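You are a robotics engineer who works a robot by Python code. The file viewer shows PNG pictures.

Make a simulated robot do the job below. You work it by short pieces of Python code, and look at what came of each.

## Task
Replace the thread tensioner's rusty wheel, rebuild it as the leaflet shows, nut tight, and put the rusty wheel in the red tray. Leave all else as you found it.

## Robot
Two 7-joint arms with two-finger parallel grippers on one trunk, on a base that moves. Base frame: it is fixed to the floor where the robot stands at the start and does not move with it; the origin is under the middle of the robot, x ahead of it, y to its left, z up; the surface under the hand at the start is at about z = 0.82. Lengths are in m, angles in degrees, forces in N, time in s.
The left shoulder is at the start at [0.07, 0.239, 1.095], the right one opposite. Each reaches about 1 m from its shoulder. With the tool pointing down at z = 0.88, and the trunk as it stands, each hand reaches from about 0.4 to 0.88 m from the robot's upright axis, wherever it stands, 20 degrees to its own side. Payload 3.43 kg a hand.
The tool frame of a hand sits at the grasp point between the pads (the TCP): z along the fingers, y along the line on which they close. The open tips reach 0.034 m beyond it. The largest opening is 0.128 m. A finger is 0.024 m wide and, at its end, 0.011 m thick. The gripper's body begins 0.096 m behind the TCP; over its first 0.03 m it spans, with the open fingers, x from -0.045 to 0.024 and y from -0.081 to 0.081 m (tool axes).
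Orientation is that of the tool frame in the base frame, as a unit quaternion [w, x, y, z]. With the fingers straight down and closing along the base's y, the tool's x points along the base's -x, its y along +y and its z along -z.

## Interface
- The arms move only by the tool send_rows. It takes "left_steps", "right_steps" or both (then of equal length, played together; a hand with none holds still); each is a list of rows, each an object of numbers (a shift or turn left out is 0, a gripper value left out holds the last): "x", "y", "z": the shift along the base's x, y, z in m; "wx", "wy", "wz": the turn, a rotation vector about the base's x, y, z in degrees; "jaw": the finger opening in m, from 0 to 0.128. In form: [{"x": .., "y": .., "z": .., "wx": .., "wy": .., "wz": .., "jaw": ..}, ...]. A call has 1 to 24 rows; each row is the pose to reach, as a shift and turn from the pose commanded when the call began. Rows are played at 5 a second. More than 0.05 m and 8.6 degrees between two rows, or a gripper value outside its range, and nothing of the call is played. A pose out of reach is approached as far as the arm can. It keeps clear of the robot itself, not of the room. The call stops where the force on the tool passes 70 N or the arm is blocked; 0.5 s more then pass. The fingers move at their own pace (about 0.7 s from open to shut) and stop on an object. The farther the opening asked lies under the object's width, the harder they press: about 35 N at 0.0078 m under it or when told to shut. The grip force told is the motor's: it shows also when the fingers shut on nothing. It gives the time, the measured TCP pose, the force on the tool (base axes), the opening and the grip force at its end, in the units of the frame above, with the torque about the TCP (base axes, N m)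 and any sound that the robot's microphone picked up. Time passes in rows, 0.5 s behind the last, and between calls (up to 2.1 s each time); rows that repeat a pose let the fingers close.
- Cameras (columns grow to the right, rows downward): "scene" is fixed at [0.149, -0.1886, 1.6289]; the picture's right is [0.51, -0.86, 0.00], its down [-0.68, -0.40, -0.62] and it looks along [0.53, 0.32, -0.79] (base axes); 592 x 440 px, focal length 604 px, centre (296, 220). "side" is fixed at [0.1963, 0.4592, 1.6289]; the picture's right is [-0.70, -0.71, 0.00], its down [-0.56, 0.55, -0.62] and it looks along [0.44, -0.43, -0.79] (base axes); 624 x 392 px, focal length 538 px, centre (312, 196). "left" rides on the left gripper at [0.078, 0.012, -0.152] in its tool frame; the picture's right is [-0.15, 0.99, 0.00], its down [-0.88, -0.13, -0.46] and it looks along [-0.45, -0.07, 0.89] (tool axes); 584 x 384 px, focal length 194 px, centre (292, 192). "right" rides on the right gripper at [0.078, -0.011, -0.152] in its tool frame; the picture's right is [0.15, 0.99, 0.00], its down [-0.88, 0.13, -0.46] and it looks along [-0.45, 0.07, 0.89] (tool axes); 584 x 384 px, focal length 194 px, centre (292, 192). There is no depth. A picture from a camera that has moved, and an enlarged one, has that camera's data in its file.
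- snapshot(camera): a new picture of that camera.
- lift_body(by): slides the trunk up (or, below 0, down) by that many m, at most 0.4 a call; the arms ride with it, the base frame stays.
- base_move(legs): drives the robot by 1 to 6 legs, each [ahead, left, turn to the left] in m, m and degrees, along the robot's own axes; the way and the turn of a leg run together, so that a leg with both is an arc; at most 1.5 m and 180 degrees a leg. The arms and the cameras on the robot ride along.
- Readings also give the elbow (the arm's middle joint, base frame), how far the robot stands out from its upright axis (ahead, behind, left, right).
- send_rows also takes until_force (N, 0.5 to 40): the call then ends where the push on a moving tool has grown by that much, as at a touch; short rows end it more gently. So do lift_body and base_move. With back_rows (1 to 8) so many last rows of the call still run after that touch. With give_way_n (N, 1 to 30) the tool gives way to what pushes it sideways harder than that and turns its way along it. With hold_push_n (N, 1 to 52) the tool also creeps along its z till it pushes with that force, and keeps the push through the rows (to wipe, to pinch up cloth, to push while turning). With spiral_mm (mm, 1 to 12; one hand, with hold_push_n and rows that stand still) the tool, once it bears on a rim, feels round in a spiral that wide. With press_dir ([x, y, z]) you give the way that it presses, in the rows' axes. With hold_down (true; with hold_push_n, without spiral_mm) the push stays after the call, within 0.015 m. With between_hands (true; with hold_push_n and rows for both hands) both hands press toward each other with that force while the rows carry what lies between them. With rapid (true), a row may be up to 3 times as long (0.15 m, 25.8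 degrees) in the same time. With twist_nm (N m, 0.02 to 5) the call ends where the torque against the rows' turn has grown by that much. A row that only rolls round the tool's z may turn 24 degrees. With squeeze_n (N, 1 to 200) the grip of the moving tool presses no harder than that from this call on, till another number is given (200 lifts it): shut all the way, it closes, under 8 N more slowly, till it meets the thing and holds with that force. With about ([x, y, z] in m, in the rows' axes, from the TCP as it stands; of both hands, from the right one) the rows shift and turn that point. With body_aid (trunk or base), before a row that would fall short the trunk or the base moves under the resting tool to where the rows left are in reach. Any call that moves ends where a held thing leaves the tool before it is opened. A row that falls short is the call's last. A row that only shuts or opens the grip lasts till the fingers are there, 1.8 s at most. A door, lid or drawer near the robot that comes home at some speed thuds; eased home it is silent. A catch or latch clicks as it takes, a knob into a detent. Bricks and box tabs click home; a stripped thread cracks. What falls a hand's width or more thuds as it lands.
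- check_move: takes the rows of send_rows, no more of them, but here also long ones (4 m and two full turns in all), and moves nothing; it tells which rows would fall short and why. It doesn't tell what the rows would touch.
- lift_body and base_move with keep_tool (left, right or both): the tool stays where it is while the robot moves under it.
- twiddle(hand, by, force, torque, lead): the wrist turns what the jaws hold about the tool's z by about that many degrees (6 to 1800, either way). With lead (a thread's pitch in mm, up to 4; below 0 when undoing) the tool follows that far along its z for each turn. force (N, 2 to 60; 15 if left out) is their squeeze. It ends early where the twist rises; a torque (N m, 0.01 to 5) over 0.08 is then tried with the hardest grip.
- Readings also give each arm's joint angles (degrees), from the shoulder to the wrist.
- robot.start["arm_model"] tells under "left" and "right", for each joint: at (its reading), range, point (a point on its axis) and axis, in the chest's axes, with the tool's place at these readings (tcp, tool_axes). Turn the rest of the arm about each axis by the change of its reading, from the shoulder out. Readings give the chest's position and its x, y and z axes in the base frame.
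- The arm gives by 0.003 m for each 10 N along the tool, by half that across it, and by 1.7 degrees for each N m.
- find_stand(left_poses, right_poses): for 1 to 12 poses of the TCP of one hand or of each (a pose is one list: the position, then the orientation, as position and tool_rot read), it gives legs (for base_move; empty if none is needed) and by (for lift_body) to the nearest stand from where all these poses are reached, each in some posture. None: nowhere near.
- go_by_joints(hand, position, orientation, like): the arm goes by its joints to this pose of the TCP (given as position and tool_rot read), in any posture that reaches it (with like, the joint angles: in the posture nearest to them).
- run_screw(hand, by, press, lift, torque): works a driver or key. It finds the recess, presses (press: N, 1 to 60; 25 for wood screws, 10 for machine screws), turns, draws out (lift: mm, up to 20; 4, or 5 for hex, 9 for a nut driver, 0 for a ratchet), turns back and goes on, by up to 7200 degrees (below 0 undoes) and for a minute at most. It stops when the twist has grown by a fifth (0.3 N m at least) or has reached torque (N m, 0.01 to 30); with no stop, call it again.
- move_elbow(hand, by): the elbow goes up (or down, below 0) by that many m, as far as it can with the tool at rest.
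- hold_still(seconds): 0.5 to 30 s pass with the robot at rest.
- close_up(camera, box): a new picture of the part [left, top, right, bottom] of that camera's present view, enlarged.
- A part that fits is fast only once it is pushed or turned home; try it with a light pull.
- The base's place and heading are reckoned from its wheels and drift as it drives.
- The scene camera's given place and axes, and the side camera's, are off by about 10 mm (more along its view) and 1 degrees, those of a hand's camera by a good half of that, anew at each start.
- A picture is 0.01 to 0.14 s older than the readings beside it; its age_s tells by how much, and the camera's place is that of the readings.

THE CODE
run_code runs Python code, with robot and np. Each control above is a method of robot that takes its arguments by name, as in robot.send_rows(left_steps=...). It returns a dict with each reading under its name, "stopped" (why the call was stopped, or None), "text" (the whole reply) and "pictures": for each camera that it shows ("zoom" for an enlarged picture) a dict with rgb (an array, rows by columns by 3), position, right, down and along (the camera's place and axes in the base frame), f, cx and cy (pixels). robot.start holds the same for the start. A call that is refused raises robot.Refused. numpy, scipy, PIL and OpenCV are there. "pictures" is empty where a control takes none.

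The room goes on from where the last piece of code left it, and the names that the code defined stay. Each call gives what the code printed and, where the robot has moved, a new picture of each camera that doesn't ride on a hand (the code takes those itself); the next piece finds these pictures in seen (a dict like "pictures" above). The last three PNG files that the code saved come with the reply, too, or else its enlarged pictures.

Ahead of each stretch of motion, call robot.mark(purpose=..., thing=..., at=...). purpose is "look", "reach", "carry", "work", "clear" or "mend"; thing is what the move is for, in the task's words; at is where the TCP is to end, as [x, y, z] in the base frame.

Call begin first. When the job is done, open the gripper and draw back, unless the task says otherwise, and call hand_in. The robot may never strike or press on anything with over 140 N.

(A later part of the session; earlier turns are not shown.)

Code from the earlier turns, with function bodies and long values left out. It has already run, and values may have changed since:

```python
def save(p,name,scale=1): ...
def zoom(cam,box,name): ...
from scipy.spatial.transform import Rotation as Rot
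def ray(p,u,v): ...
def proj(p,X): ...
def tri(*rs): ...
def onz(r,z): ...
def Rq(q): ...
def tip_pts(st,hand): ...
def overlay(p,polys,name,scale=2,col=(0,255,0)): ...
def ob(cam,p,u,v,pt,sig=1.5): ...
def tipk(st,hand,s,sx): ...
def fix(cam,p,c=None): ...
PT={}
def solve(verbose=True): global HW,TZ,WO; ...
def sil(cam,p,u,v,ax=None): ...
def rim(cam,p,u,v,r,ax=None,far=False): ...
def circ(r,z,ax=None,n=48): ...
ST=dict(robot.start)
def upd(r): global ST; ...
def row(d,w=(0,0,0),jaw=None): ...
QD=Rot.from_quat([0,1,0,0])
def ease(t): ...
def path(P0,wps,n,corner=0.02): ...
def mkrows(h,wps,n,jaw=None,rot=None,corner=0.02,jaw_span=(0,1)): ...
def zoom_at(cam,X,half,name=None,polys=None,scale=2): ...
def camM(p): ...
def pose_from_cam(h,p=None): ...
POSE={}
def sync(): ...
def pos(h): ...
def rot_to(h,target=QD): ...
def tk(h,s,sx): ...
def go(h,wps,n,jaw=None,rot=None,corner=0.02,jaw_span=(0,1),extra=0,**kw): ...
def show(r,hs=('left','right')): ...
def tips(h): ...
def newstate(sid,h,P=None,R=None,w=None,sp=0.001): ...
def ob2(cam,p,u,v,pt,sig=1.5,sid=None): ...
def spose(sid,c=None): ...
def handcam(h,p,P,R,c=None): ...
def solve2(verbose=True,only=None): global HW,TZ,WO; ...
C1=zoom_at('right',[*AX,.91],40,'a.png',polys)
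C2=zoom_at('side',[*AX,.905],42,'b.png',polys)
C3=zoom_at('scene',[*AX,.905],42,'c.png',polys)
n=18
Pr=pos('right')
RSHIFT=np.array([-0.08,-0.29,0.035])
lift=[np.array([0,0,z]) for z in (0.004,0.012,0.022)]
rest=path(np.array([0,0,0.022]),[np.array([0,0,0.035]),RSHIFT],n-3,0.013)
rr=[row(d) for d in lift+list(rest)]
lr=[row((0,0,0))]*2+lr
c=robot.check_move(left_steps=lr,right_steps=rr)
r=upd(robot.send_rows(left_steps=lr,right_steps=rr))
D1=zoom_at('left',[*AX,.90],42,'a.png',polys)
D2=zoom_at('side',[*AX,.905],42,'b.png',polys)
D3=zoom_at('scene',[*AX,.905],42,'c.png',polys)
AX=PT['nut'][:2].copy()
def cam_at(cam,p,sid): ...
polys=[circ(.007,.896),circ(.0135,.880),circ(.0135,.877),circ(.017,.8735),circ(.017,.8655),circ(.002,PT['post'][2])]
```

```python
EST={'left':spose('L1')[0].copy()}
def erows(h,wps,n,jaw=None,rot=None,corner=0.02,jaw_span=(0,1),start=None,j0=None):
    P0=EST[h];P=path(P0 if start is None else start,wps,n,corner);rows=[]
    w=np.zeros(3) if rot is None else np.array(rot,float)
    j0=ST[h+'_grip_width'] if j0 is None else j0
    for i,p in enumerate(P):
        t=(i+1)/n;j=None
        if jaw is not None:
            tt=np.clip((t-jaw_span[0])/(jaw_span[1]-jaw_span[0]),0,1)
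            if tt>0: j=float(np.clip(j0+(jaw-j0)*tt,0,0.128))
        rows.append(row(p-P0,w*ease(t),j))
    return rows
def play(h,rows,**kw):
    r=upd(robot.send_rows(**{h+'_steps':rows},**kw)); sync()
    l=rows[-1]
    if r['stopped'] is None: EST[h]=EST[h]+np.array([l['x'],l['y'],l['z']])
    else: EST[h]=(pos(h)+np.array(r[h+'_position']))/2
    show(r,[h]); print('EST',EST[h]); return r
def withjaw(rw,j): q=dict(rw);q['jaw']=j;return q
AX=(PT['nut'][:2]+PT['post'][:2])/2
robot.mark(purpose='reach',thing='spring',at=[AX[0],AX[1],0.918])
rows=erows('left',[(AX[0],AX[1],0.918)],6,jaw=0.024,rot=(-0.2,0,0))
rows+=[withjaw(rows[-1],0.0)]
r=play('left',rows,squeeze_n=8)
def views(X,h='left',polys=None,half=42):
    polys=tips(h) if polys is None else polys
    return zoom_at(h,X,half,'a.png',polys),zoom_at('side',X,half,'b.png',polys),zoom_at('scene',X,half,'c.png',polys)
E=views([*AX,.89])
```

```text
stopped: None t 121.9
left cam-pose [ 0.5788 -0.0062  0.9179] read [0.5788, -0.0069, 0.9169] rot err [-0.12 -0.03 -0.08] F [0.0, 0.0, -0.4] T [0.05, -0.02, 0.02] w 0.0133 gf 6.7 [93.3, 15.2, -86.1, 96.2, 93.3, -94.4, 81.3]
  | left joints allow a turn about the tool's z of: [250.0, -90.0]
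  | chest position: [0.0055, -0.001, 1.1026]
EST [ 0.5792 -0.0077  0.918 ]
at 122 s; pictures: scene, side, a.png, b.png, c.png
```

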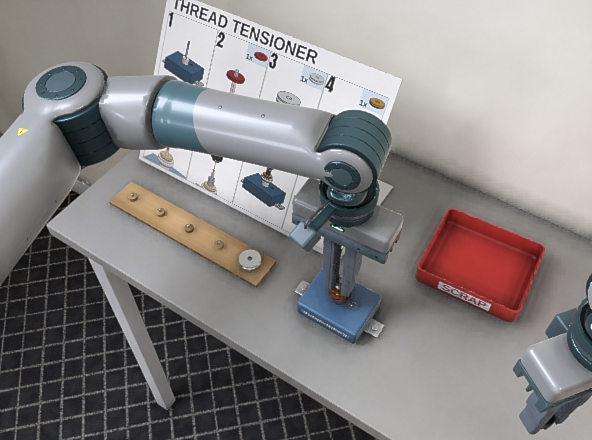

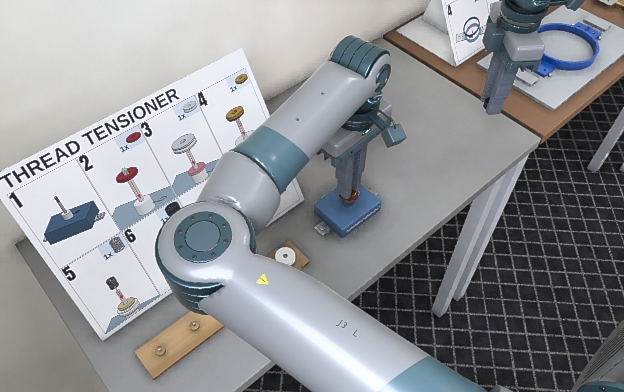

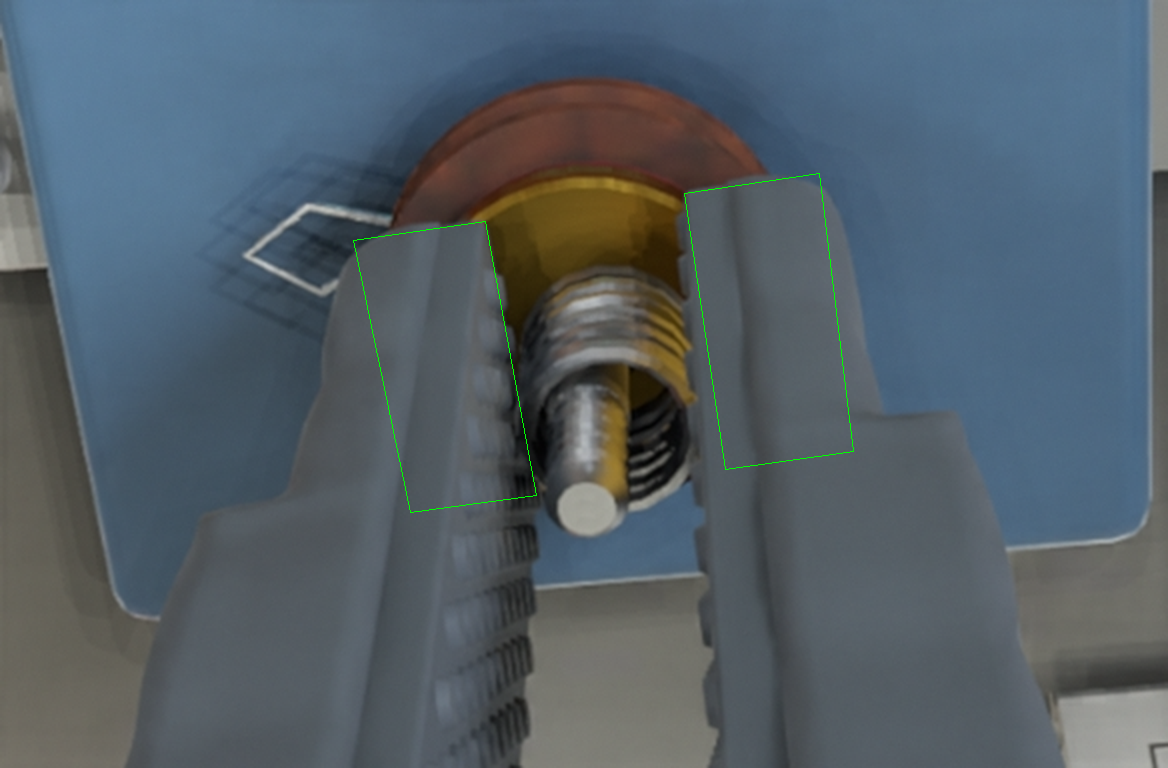

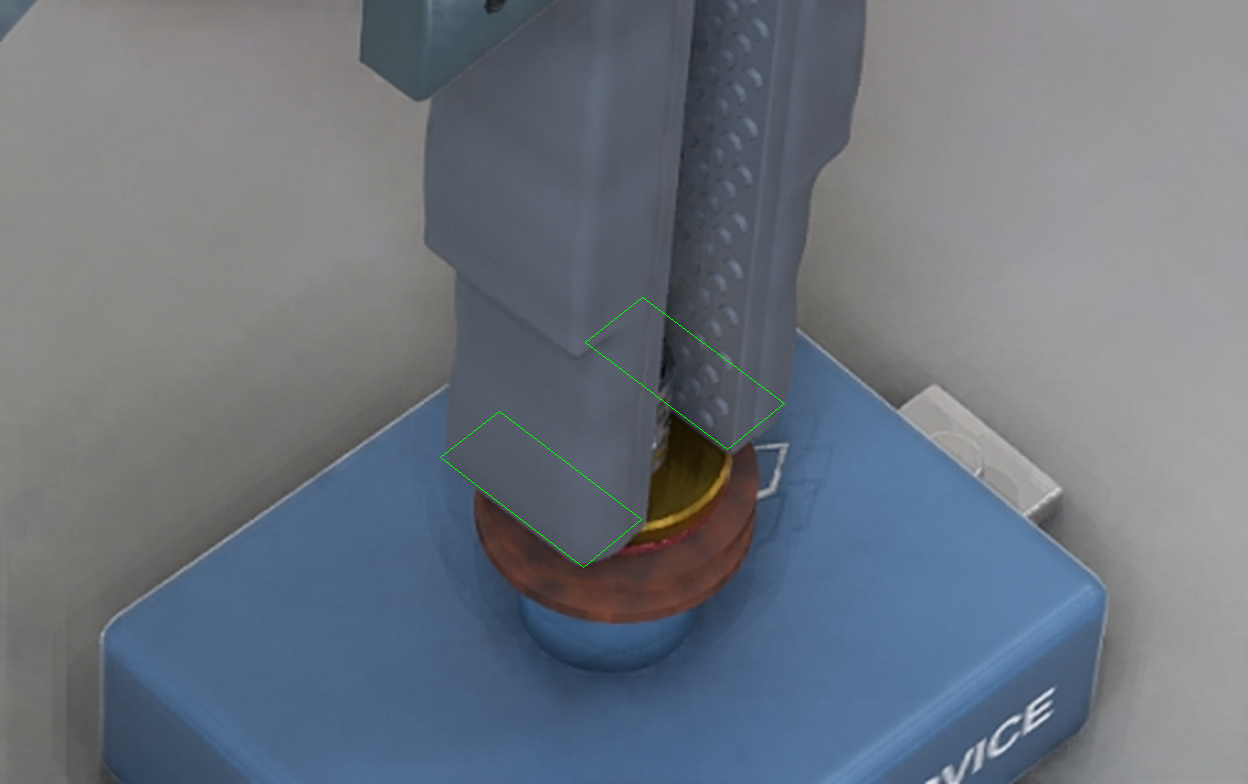

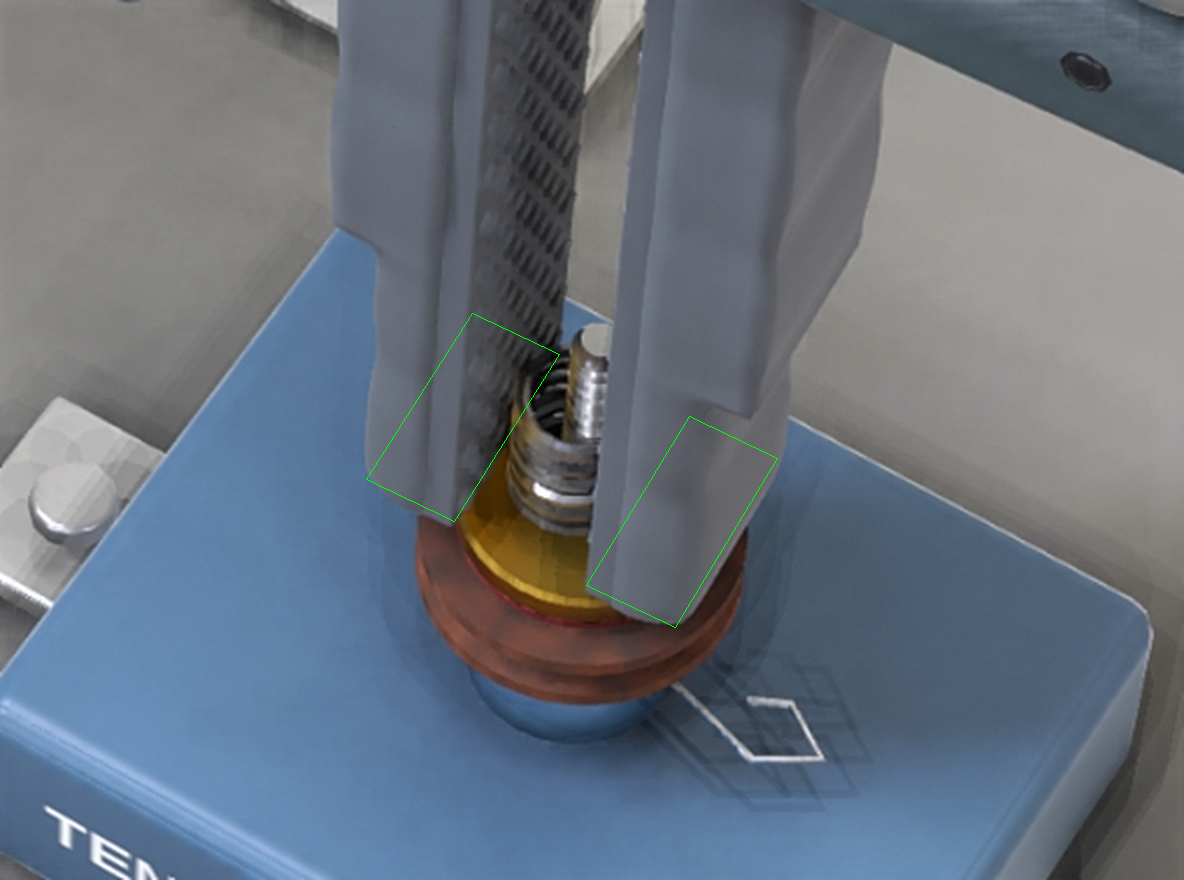

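```python
newstate('L2','left')
ob2('left',E[0],486/2,222/2,('tip','L2',-1,1),1,'L2');ob2('left',E[0],685/2,193/2,('tip','L2',1,1),1,'L2');ob2('left',E[0],586/2,508/2,'post',1,'L2')
ob2('side',E[1],733/2,454/2,('tip','L2',-1,1),1.5);ob2('scene',E[2],455/2,526/2,('tip','L2',1,1),1.5);ob2('scene',E[2],589/2,592/2,('tip','L2',-1,1),2)
solve2(False); P,R=spose('L2'); print('true',P,'post',PT['post'])
EST['left']=P.copy()
def toolcam(h,p): return handcam(h,p,np.zeros(3),np.eye(3))
print('spring top centre in tool',onz(ray(toolcam('left',E[0]),614/2,434/2),P[2]-0.897))
p2=PT['p2']
robot.mark(purpose='carry',thing='spring',at=[p2[0],p2[1],0.872])
up=[row((0,-0.0006,z)) for z in (0.003,0.010,0.020,0.031)]
st0=P+np.array([0,-0.0006,0.031])
rows=up+erows('left',[st0+[0,0,0.016],(p2[0],p2[1],0.945),(p2[0],p2[1],0.888)],15,start=st0,corner=0.03)
for q in rows: print({k:round(v,4) for k,v in q.items() if k in 'xyz'})
```

```text
true [ 0.5785 -0.0063  0.9176] post [ 0.579  -0.0078  0.9095]
spring top centre in tool [-0.001   0.0003  0.0206]
{'x': 0.0, 'y': -0.0006, 'z': 0.003}
{'x': 0.0, 'y': -0.0006, 'z': 0.01}
{'x': 0.0, 'y': -0.0006, 'z': 0.02}
{'x': 0.0, 'y': -0.0006, 'z': 0.031}
{'x': 0.0, 'y': -0.0006, 'z': 0.0353}
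{'x': 0.0001, 'y': 0.0053, 'z': 0.0441}
{'x': 0.0005, 'y': 0.0239, 'z': 0.0452}
{'x': 0.0011, 'y': 0.048, 'z': 0.0436}
{'x': 0.0017, 'y': 0.0762, 'z': 0.0416}
{'x': 0.0024, 'y': 0.1074, 'z': 0.0394}
{'x': 0.0031, 'y': 0.1404, 'z': 0.0371}
{'x': 0.0039, 'y': 0.1741, 'z': 0.0348}
{'x': 0.0046, 'y': 0.2071, 'z': 0.0324}
{'x': 0.0053, 'y': 0.2383, 'z': 0.0303}
{'x': 0.0059, 'y': 0.2658, 'z': 0.025}
{'x': 0.0062, 'y': 0.2784, 'z': 0.0055}
{'x': 0.0062, 'y': 0.2789, 'z': -0.0132}
{'x': 0.0062, 'y': 0.2789, 'z': -0.0253}
{'x': 0.0062, 'y': 0.2789, 'z': -0.0296}
at 122 s; pictures: none, as the robot has not moved
```

```python
def carry_rows(h,lift,target,n,dxy=(0,0),over=0.03,jaw=None,corner=0.025,rot=None,top=0.015):
    P=EST[h]
    k=max(3,int(np.ceil(lift/0.011))+1)
    zs=lift*(np.arange(1,k+1)/k)**1.6
    up=[row((dxy[0],dxy[1],z)) for z in zs]
    s0=P+np.array([dxy[0],dxy[1],lift]);T=np.array(target,float)
    wps=[s0+[0,0,top]]+([T+[0,0,over]] if over else [])+[T]
    return up+erows(h,wps,n,start=s0,corner=corner,jaw=jaw,rot=rot)
rows=carry_rows('left',0.039,(p2[0]-0.001,p2[1]-0.0003,0.886),14,dxy=(0,-0.0006),over=0.03)
r=play('left',rows)
F=views(p2+[0,0,0.006],polys=tips('left')+[circ(.0022,p2[2],p2[:2]),circ(.0075,p2[2]-.006,p2[:2])])
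```

```text
stopped: None t 126.8
left cam-pose [0.5854 0.2732 0.8862] read [0.5867, 0.2719, 0.8875] rot err [-0.19 -0.   -0.11] F [0.1, -0.5, 0.0] T [-0.01, -0.02, 0.0] w 0.0133 gf 7.0 [89.4, 48.9, -85.7, 107.0, 90.4, -93.7, 58.3]
  | left joints allow a turn about the tool's z of: [230.0, -110.0]
  | chest position: [0.0052, 0.0005, 1.1022]
EST [0.5838 0.2723 0.886 ]
at 127 s; pictures: scene, side, a.png, b.png, c.png
```

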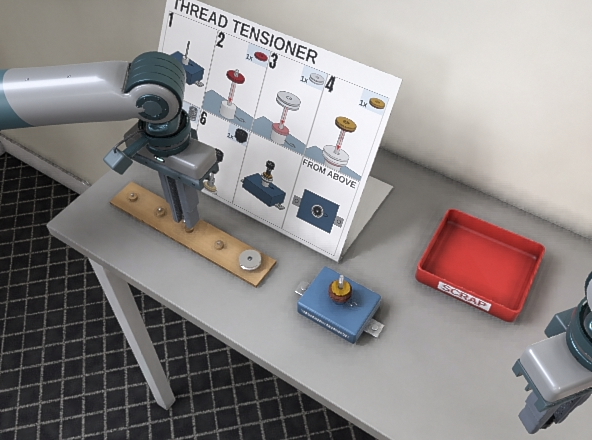

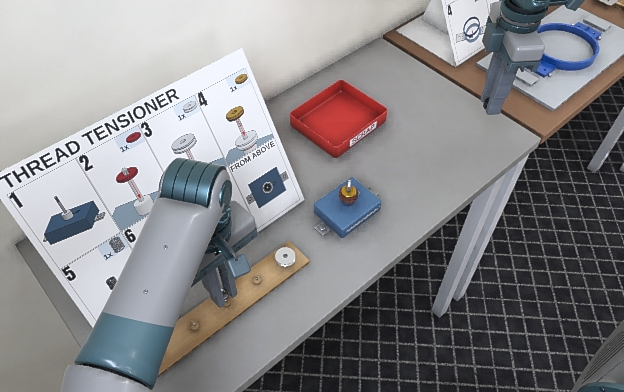

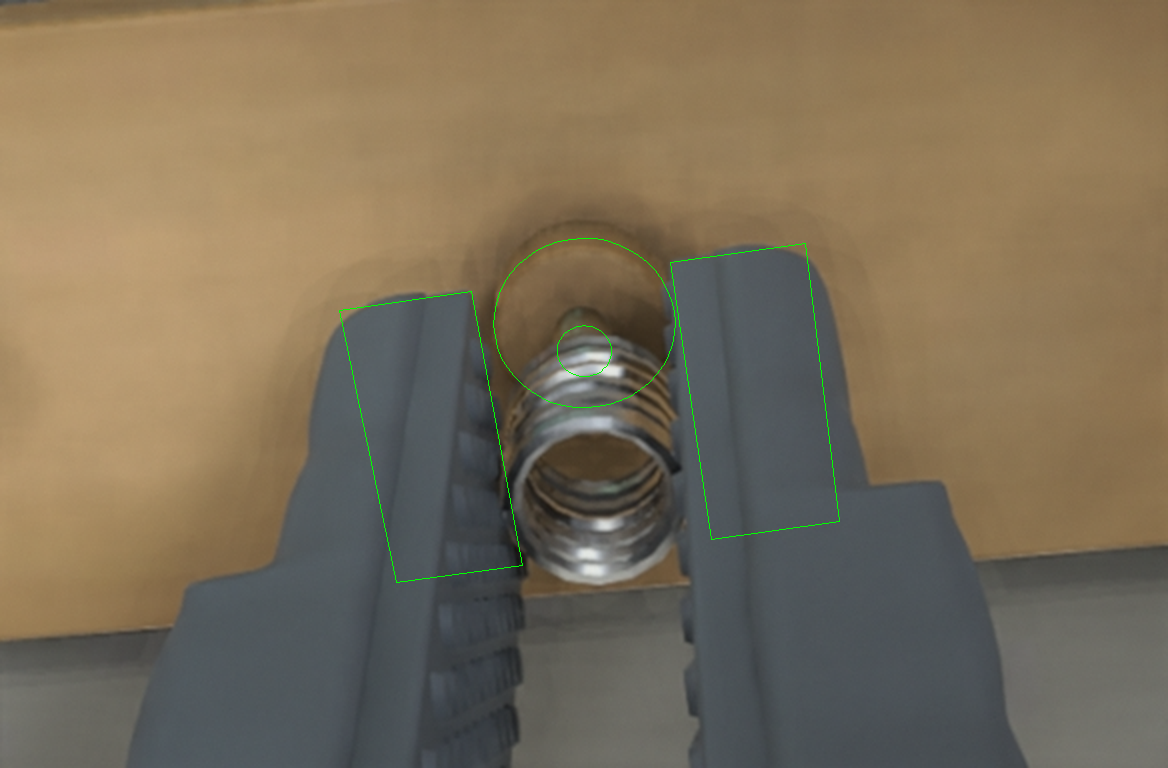

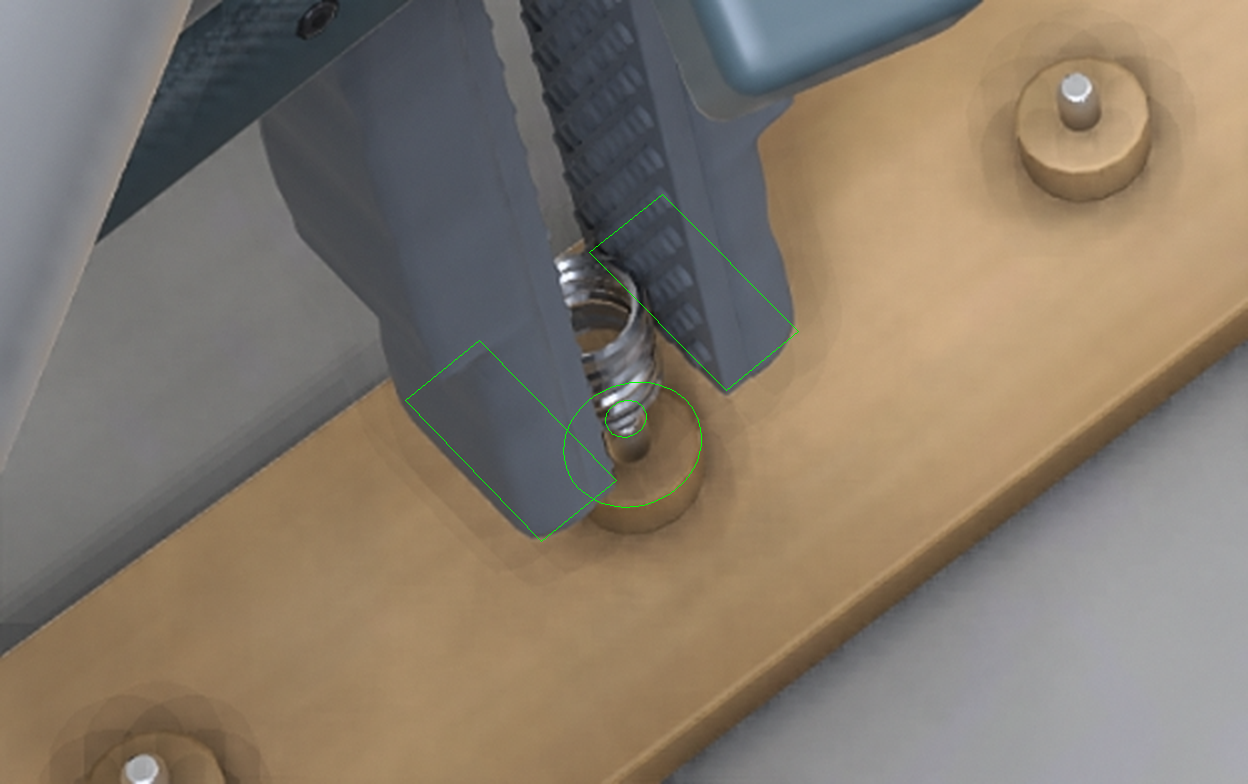

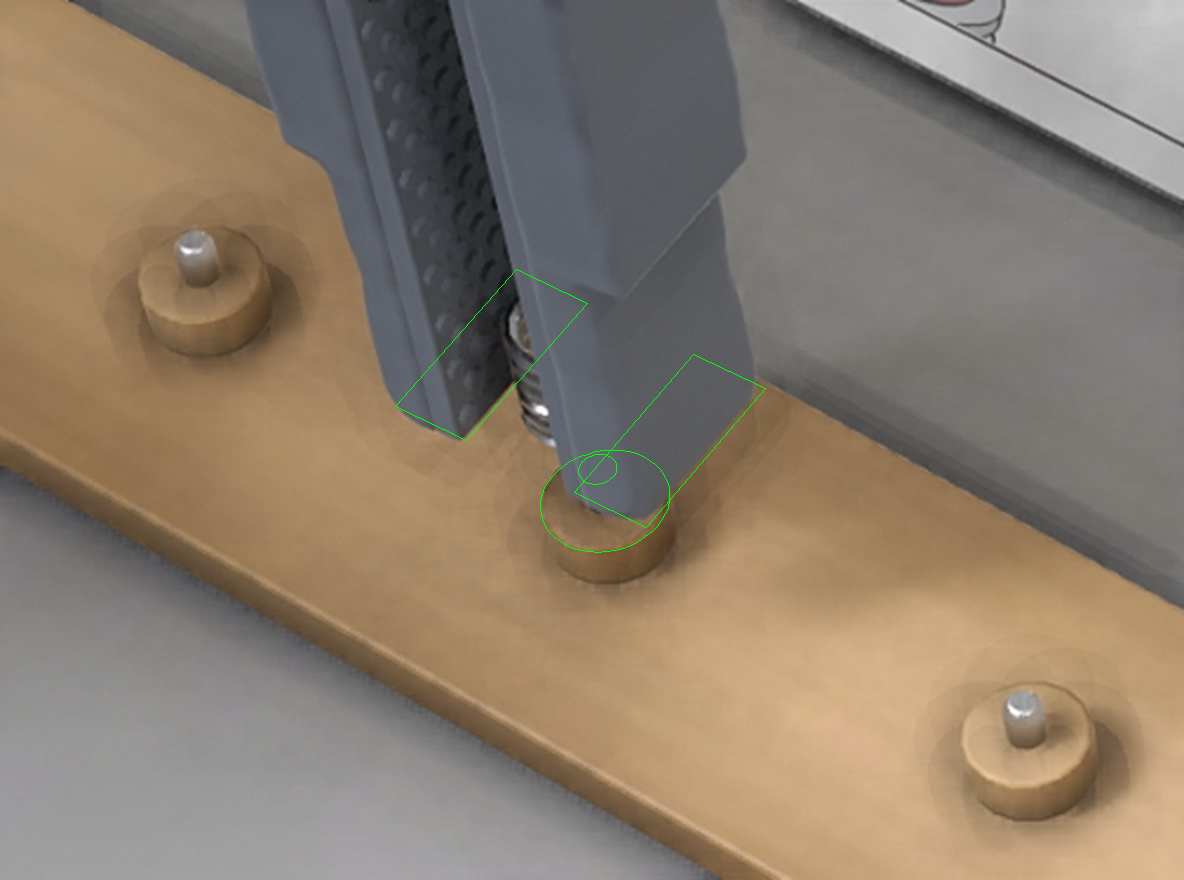

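```python
newstate('L3','left')
G1=zoom_at('left',PT['p1'],32,'a.png',[circ(.0022,PT['p1'][2],PT['p1'][:2]),circ(.0075,PT['p1'][2]-.006,PT['p1'][:2])])
G2=zoom_at('left',PT['p3'],32,'b.png',[circ(.0022,PT['p3'][2],PT['p3'][:2]),circ(.0075,PT['p3'][2]-.006,PT['p3'][:2])])
G3=zoom_at('left',PT['new'],32,'c.png',[circ(.017,PT['new'][2],PT['new'][:2]),circ(.004,PT['new'][2],PT['new'][:2])])
```

```text
at 127 s; pictures: a.png, b.png, c.png
```

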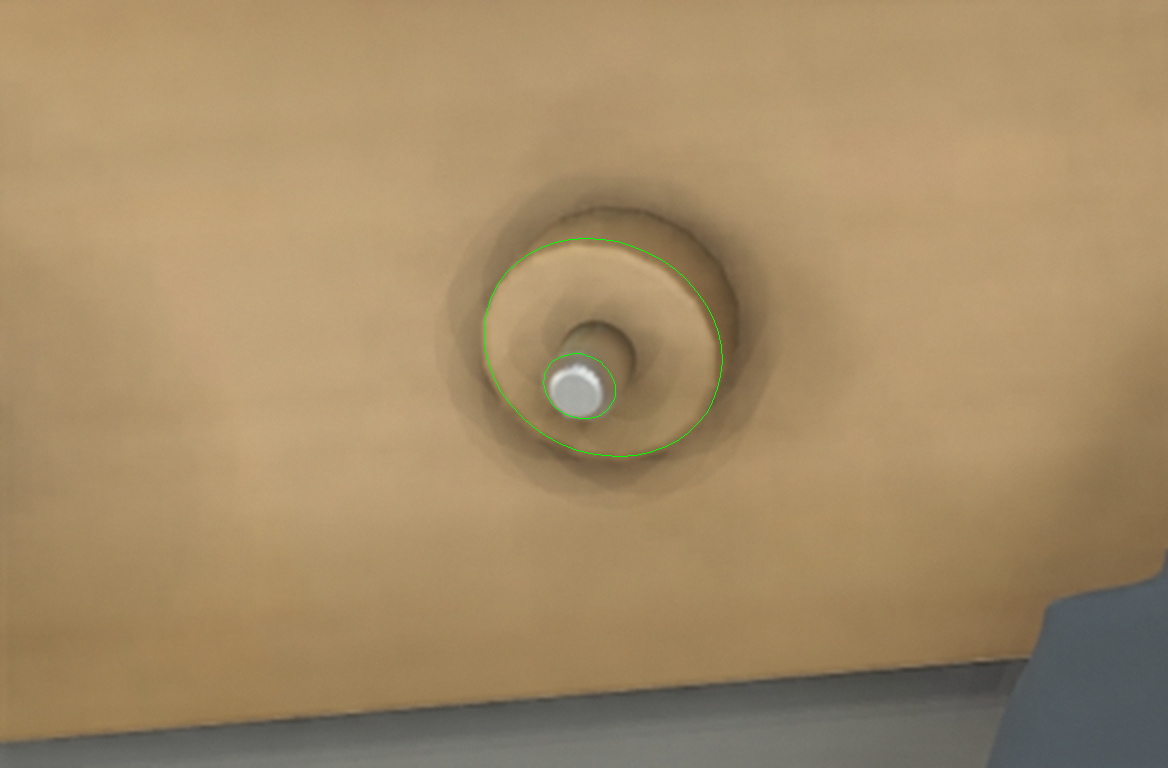

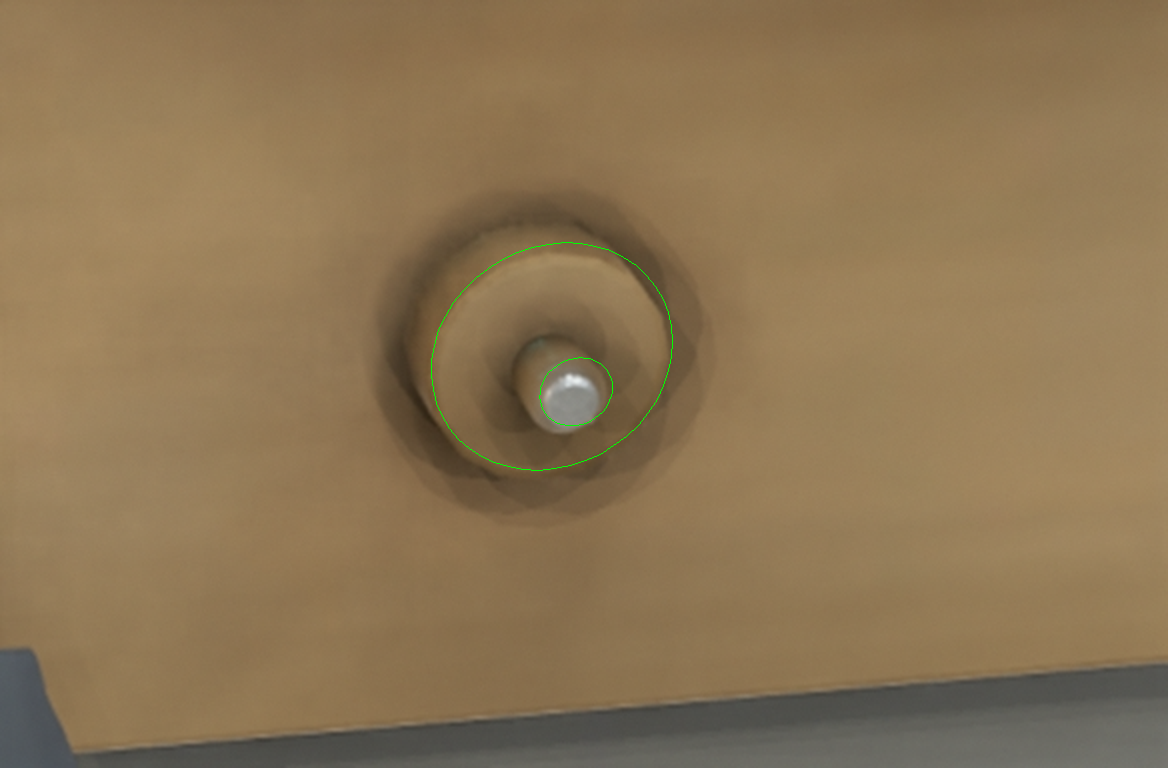

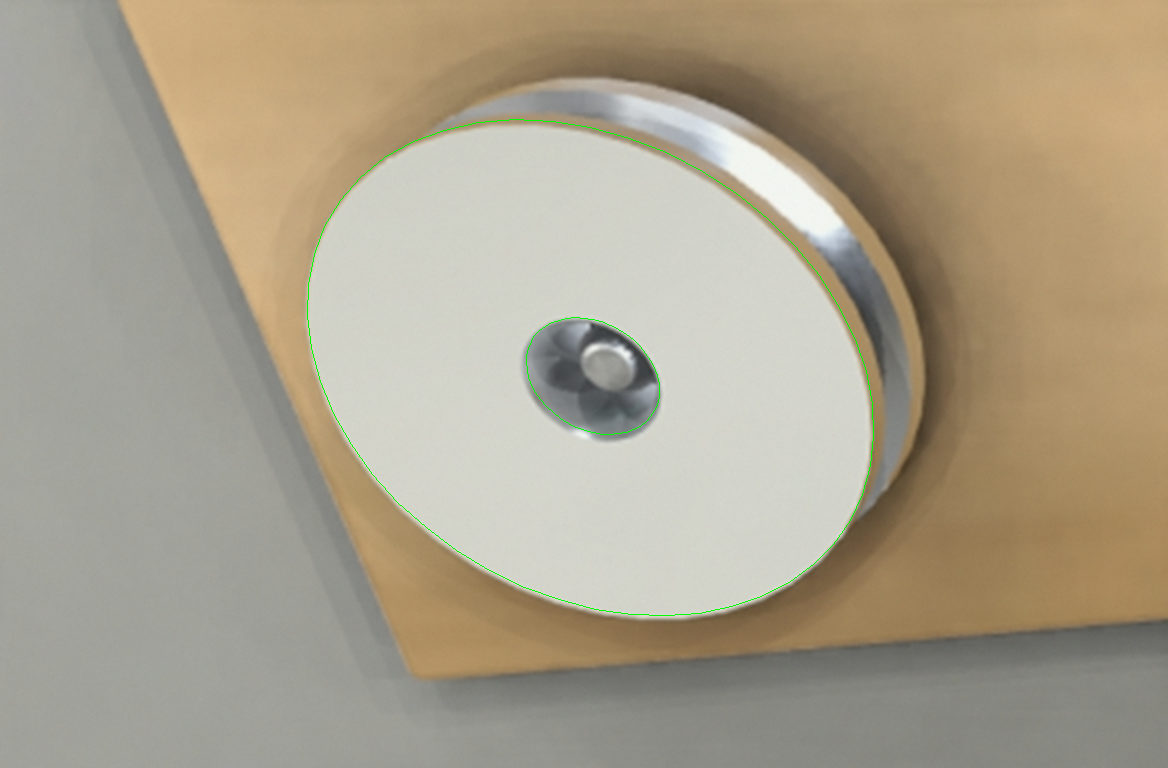

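```python
ob2('left',G1,575/2,392/2,'p1',1.2,'L3');ob2('left',G2,571/2,402/2,'p3',1.2,'L3');ob2('left',G3,591/2,379/2,'new',1.2,'L3')
ob2('side',F[1],728/2,394/2,('tip','L3',-1,1),1.5);ob2('scene',F[2],460/2,439/2,('tip','L3',1,1),1.5)
ob2('side',F[1],1076/2,87/2,'p1',1);ob2('side',F[1],142/2,769/2,'p3',1);ob2('scene',F[2],1023/2,704/2,'p1',1);ob2('scene',F[2],195/2,243/2,'p3',1)
ob2('left',F[0],472/2,292/2,('tip','L3',-1,1),1,'L3');ob2('left',F[0],671/2,262/2,('tip','L3',1,1),1,'L3')
solve2()
P,R=spose('L3');EST['left']=P.copy()
sc=onz(ray(toolcam('left',F[0]),597/2,501/2),0.0206);print('spring in tool',sc)
p2=PT['p2']; off=R@np.array([sc[0],sc[1],0.0376]); print(off)
T=np.array([p2[0]-off[0],p2[1]-off[1],p2[2]-0.0065+0.0376-0.001]);print(T,T-P)
rows=erows('left',[(T[0],T[1],P[2]-0.005),T],6,corner=0.003)
r=play('left',rows,until_force=2.5)
F2=views(p2+[0,0,0.0],polys=tips('left')+[circ(.0075,p2[2]-.0062,p2[:2])])
```

```text
scene [-0.0032  0.0038  0.0082] [0.0864 0.3248 0.7301]
side [-0.0021 -0.0019  0.004 ] [-0.1676  0.1014  0.0436]
left [ 0.0008 -0.0013 -0.0053] [0.0904 0.1329 0.2102]
right [ 0.0033 -0.0055 -0.0037] [0.1142 0.2286 0.5465]
finger [0.0116 0.034  0.0009]
R2 [ 0.5792 -0.0079  0.9366] [-0.35  0.27 -0.06] corr [ 0.     -0.0008 -0.0004]
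L1 [ 0.578  -0.0085  0.9595] [0.43 0.   0.1 ] corr [ 0.0003 -0.0001 -0.0005]
L2 [ 0.5786 -0.0064  0.9176] [0.08 0.04 0.09] corr [-0.0002 -0.0002 -0.0004]
L3 [0.5852 0.2735 0.8863] [0.19 0.02 0.15] corr [-0.0003  0.0003  0.0001]
boltL [0.5825 0.0544 0.8256] [0.0006 0.0005 0.0009]
boltR [ 0.5752 -0.07    0.826 ] [0.0009 0.0006 0.0016]
new [0.5782 0.1489 0.8418] [0.0006 0.0005 0.0008]
nut [ 0.5794 -0.0076  0.9144] [0.0005 0.0004 0.0007]
p1 [0.5818 0.2107 0.8395] [0.0006 0.0005 0.0007]
p2 [0.585  0.2725 0.8396] [0.0007 0.0006 0.001 ]
p3 [0.589  0.3346 0.8394] [0.0007 0.0007 0.001 ]
p4 [0.5923 0.3964 0.8393] [0.0008 0.0008 0.0012]
post [ 0.579  -0.0079  0.9095] [0.0006 0.0004 0.001 ]
rms 0.36562021445024334
spring in tool [-0.0008  0.0001  0.0206]
[ 0.0007  0.0002 -0.0376]
[0.5843 0.2723 0.8697] [-0.0009 -0.0012 -0.0166]
stopped: stopped in row 6 (left hand): the force on the tool changed by as much as was asked; the commanded pose now lies on the row's line, as far along as the tool got t 128.7
left cam-pose [0.5845 0.2713 0.8727] read [0.5847, 0.2687, 0.8733] rot err [-0.23  0.02 -0.06] F [-0.3, 1.5, -0.1] T [0.05, 0.01, 0.0] w 0.0133 gf 6.6 [88.1, 48.6, -86.0, 107.4, 89.2, -92.8, 58.9]
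  | left joints allow a turn about the tool's z of: [230.0, -110.0]
  | chest position: [0.0053, 0.0008, 1.1022]
  | stopped in row 6 (left hand): the force on the tool changed by as much as was asked; the commanded pose now lies on the row's line, as far along as the tool got
EST [0.5846 0.27   0.873 ]
at 129 s; pictures: scene, side, a.png, b.png, c.png
```

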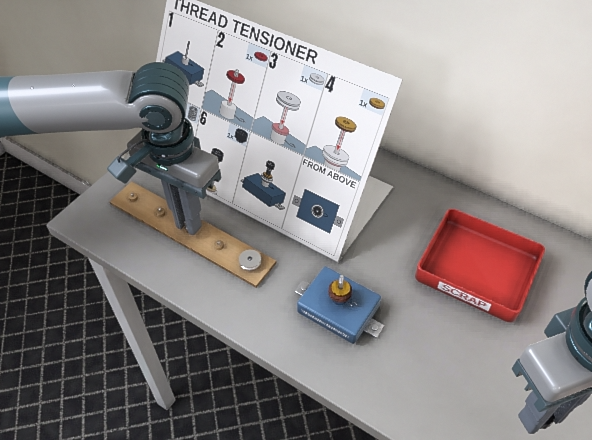

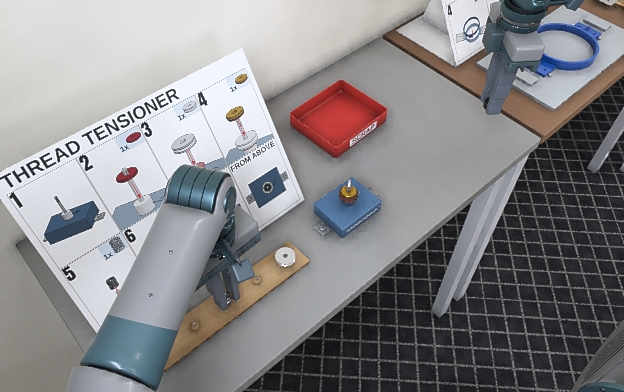

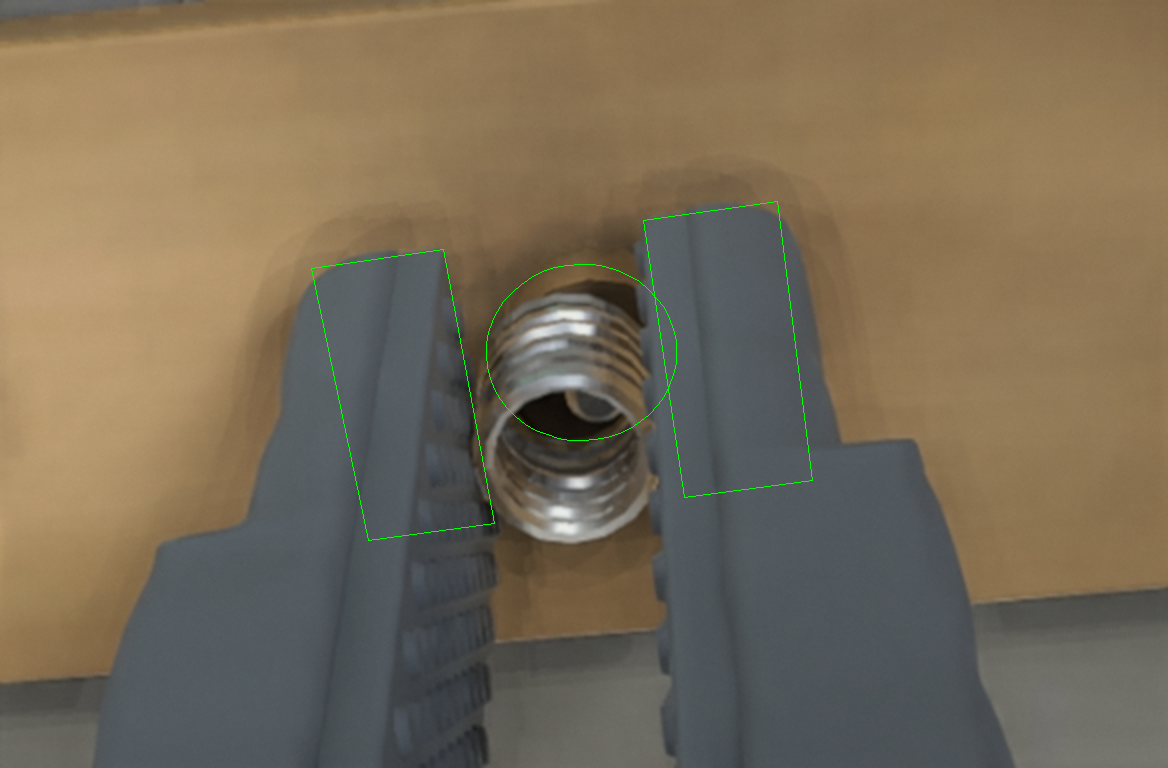

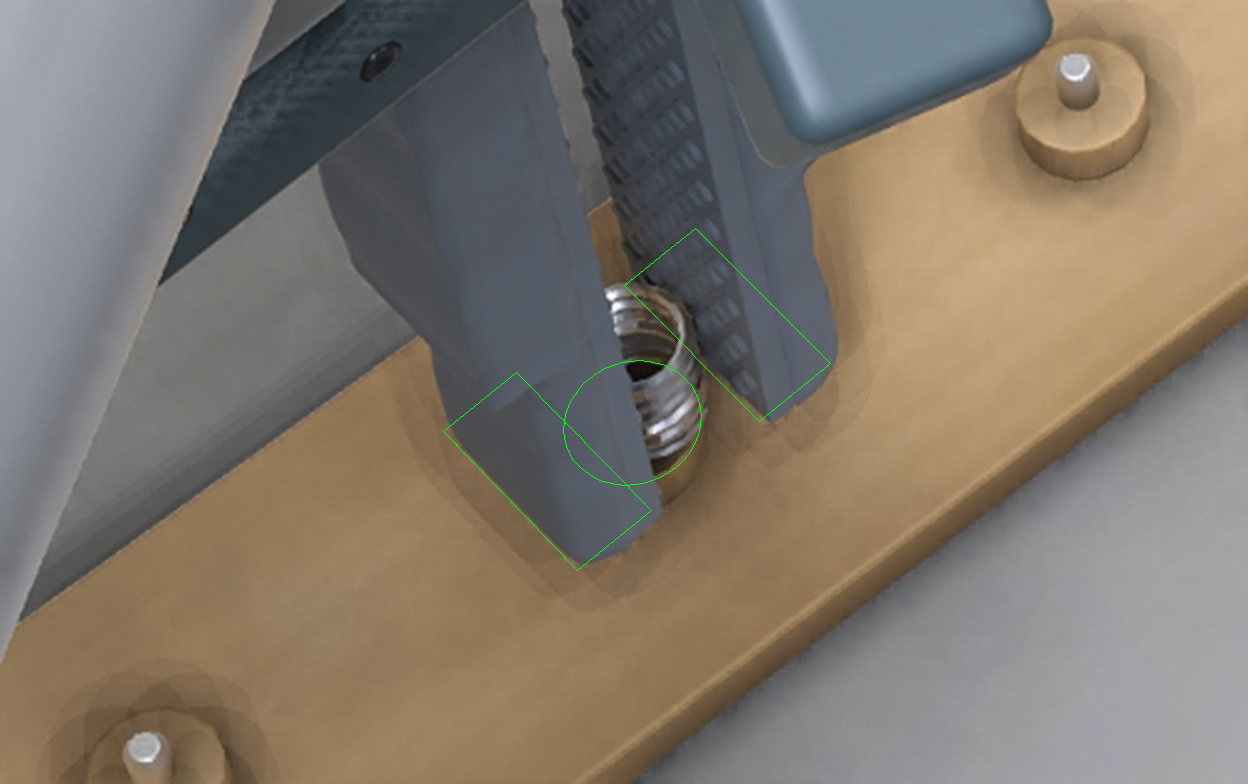

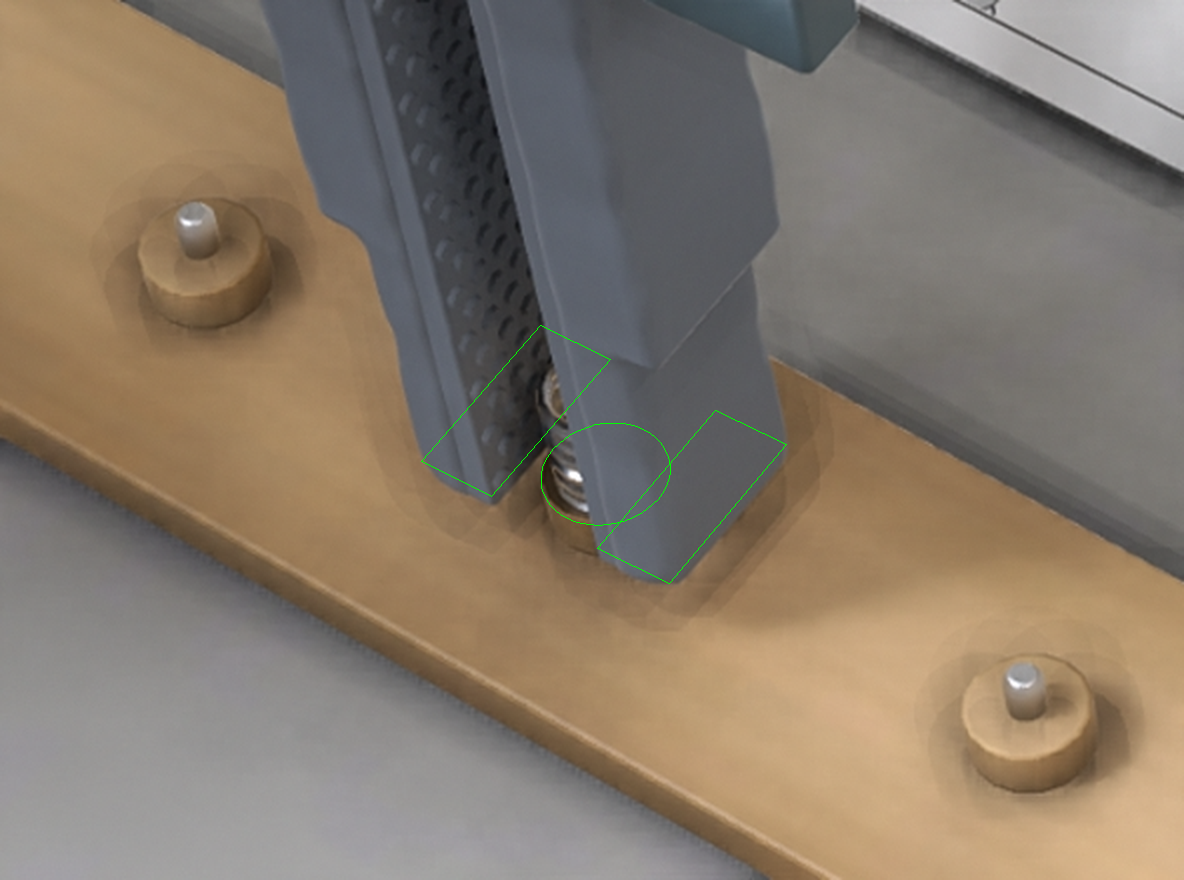

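```python
newstate('L4','left',P=(pos('left')+np.array(ST['left_position']))/2)
G1=zoom_at('left',PT['p1'],32,'a.png',[circ(.0016,PT['p1'][2],PT['p1'][:2])])
G2=zoom_at('left',PT['p3'],32,'b.png',[circ(.0016,PT['p3'][2],PT['p3'][:2])])
G3=zoom_at('left',PT['p2'],20,'c.png',[])
```

```text
at 129 s; pictures: a.png, b.png, c.png
```

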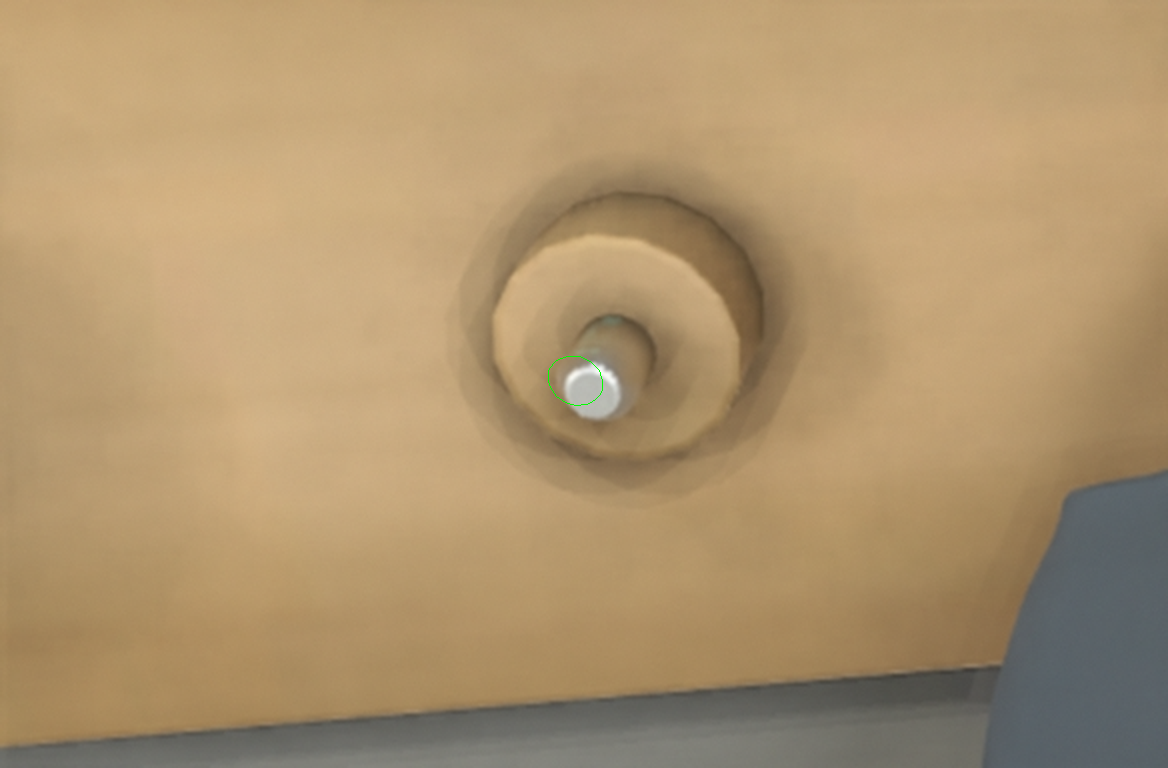

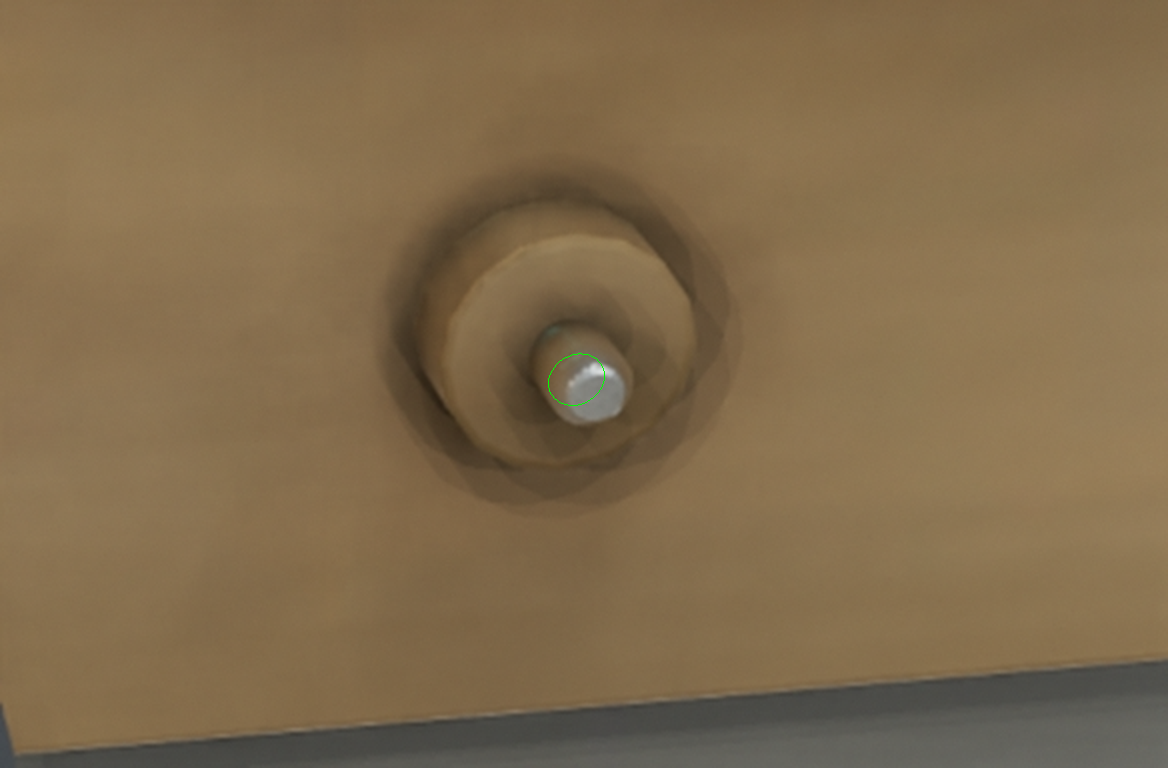

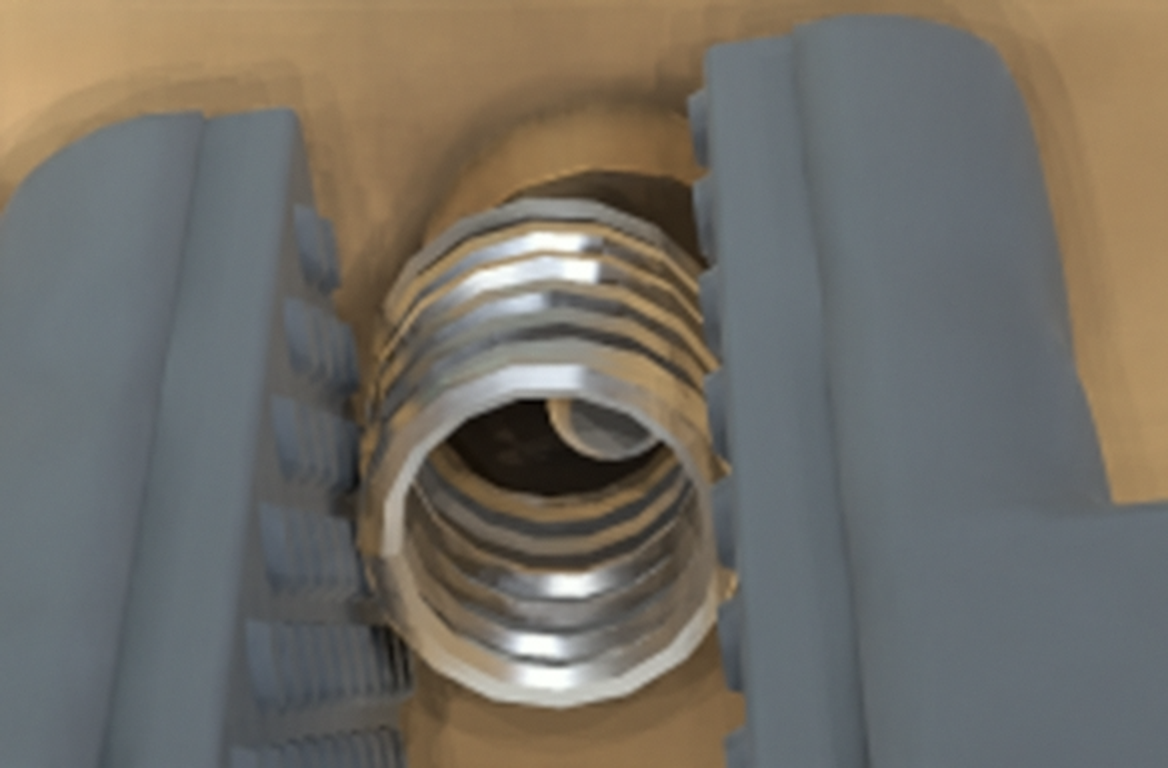

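```python
ob2('left',G1,592/2,393/2,'p1',1.2,'L4');ob2('left',G2,596/2,396/2,'p3',1.2,'L4')
ob2('side',F2[1],769/2,425/2,('tip','L4',-1,1),1.5);ob2('scene',F2[2],495/2,503/2,('tip','L4',1,1),1.5)
solve2(False);P,R=spose('L4');print(P,np.degrees((Rot.from_matrix(R)*QD.inv()).as_rotvec()),PT['p2'])
for z in (0.0206,): print('spring top in tool',onz(ray(toolcam('left',G3),552/2,533/2),z))
print('spring bottom rim',rim if 0 else '')
c=cam_at('left',G3,'L4')
sb=P+R@np.array([-0.0008,0.0001,0.0376]);print('spring bottom',sb)
overlay(c,[circ(.007,sb[2],sb[:2]),circ(.007,sb[2]+.017,sb[:2]),circ(.0075,PT['p2'][2]-.0062,PT['p2'][:2]),circ(.0016,PT['p2'][2],PT['p2'][:2])],'a.png')
```

```text
[0.5839 0.2703 0.8724] [0.185  0.0067 0.0882] [0.5852 0.2724 0.8398]
spring top in tool [-0.0005  0.0001  0.0206]
spring bottom rim 
spring bottom [0.5847 0.2706 0.8348]
at 129 s; pictures: a.png
```

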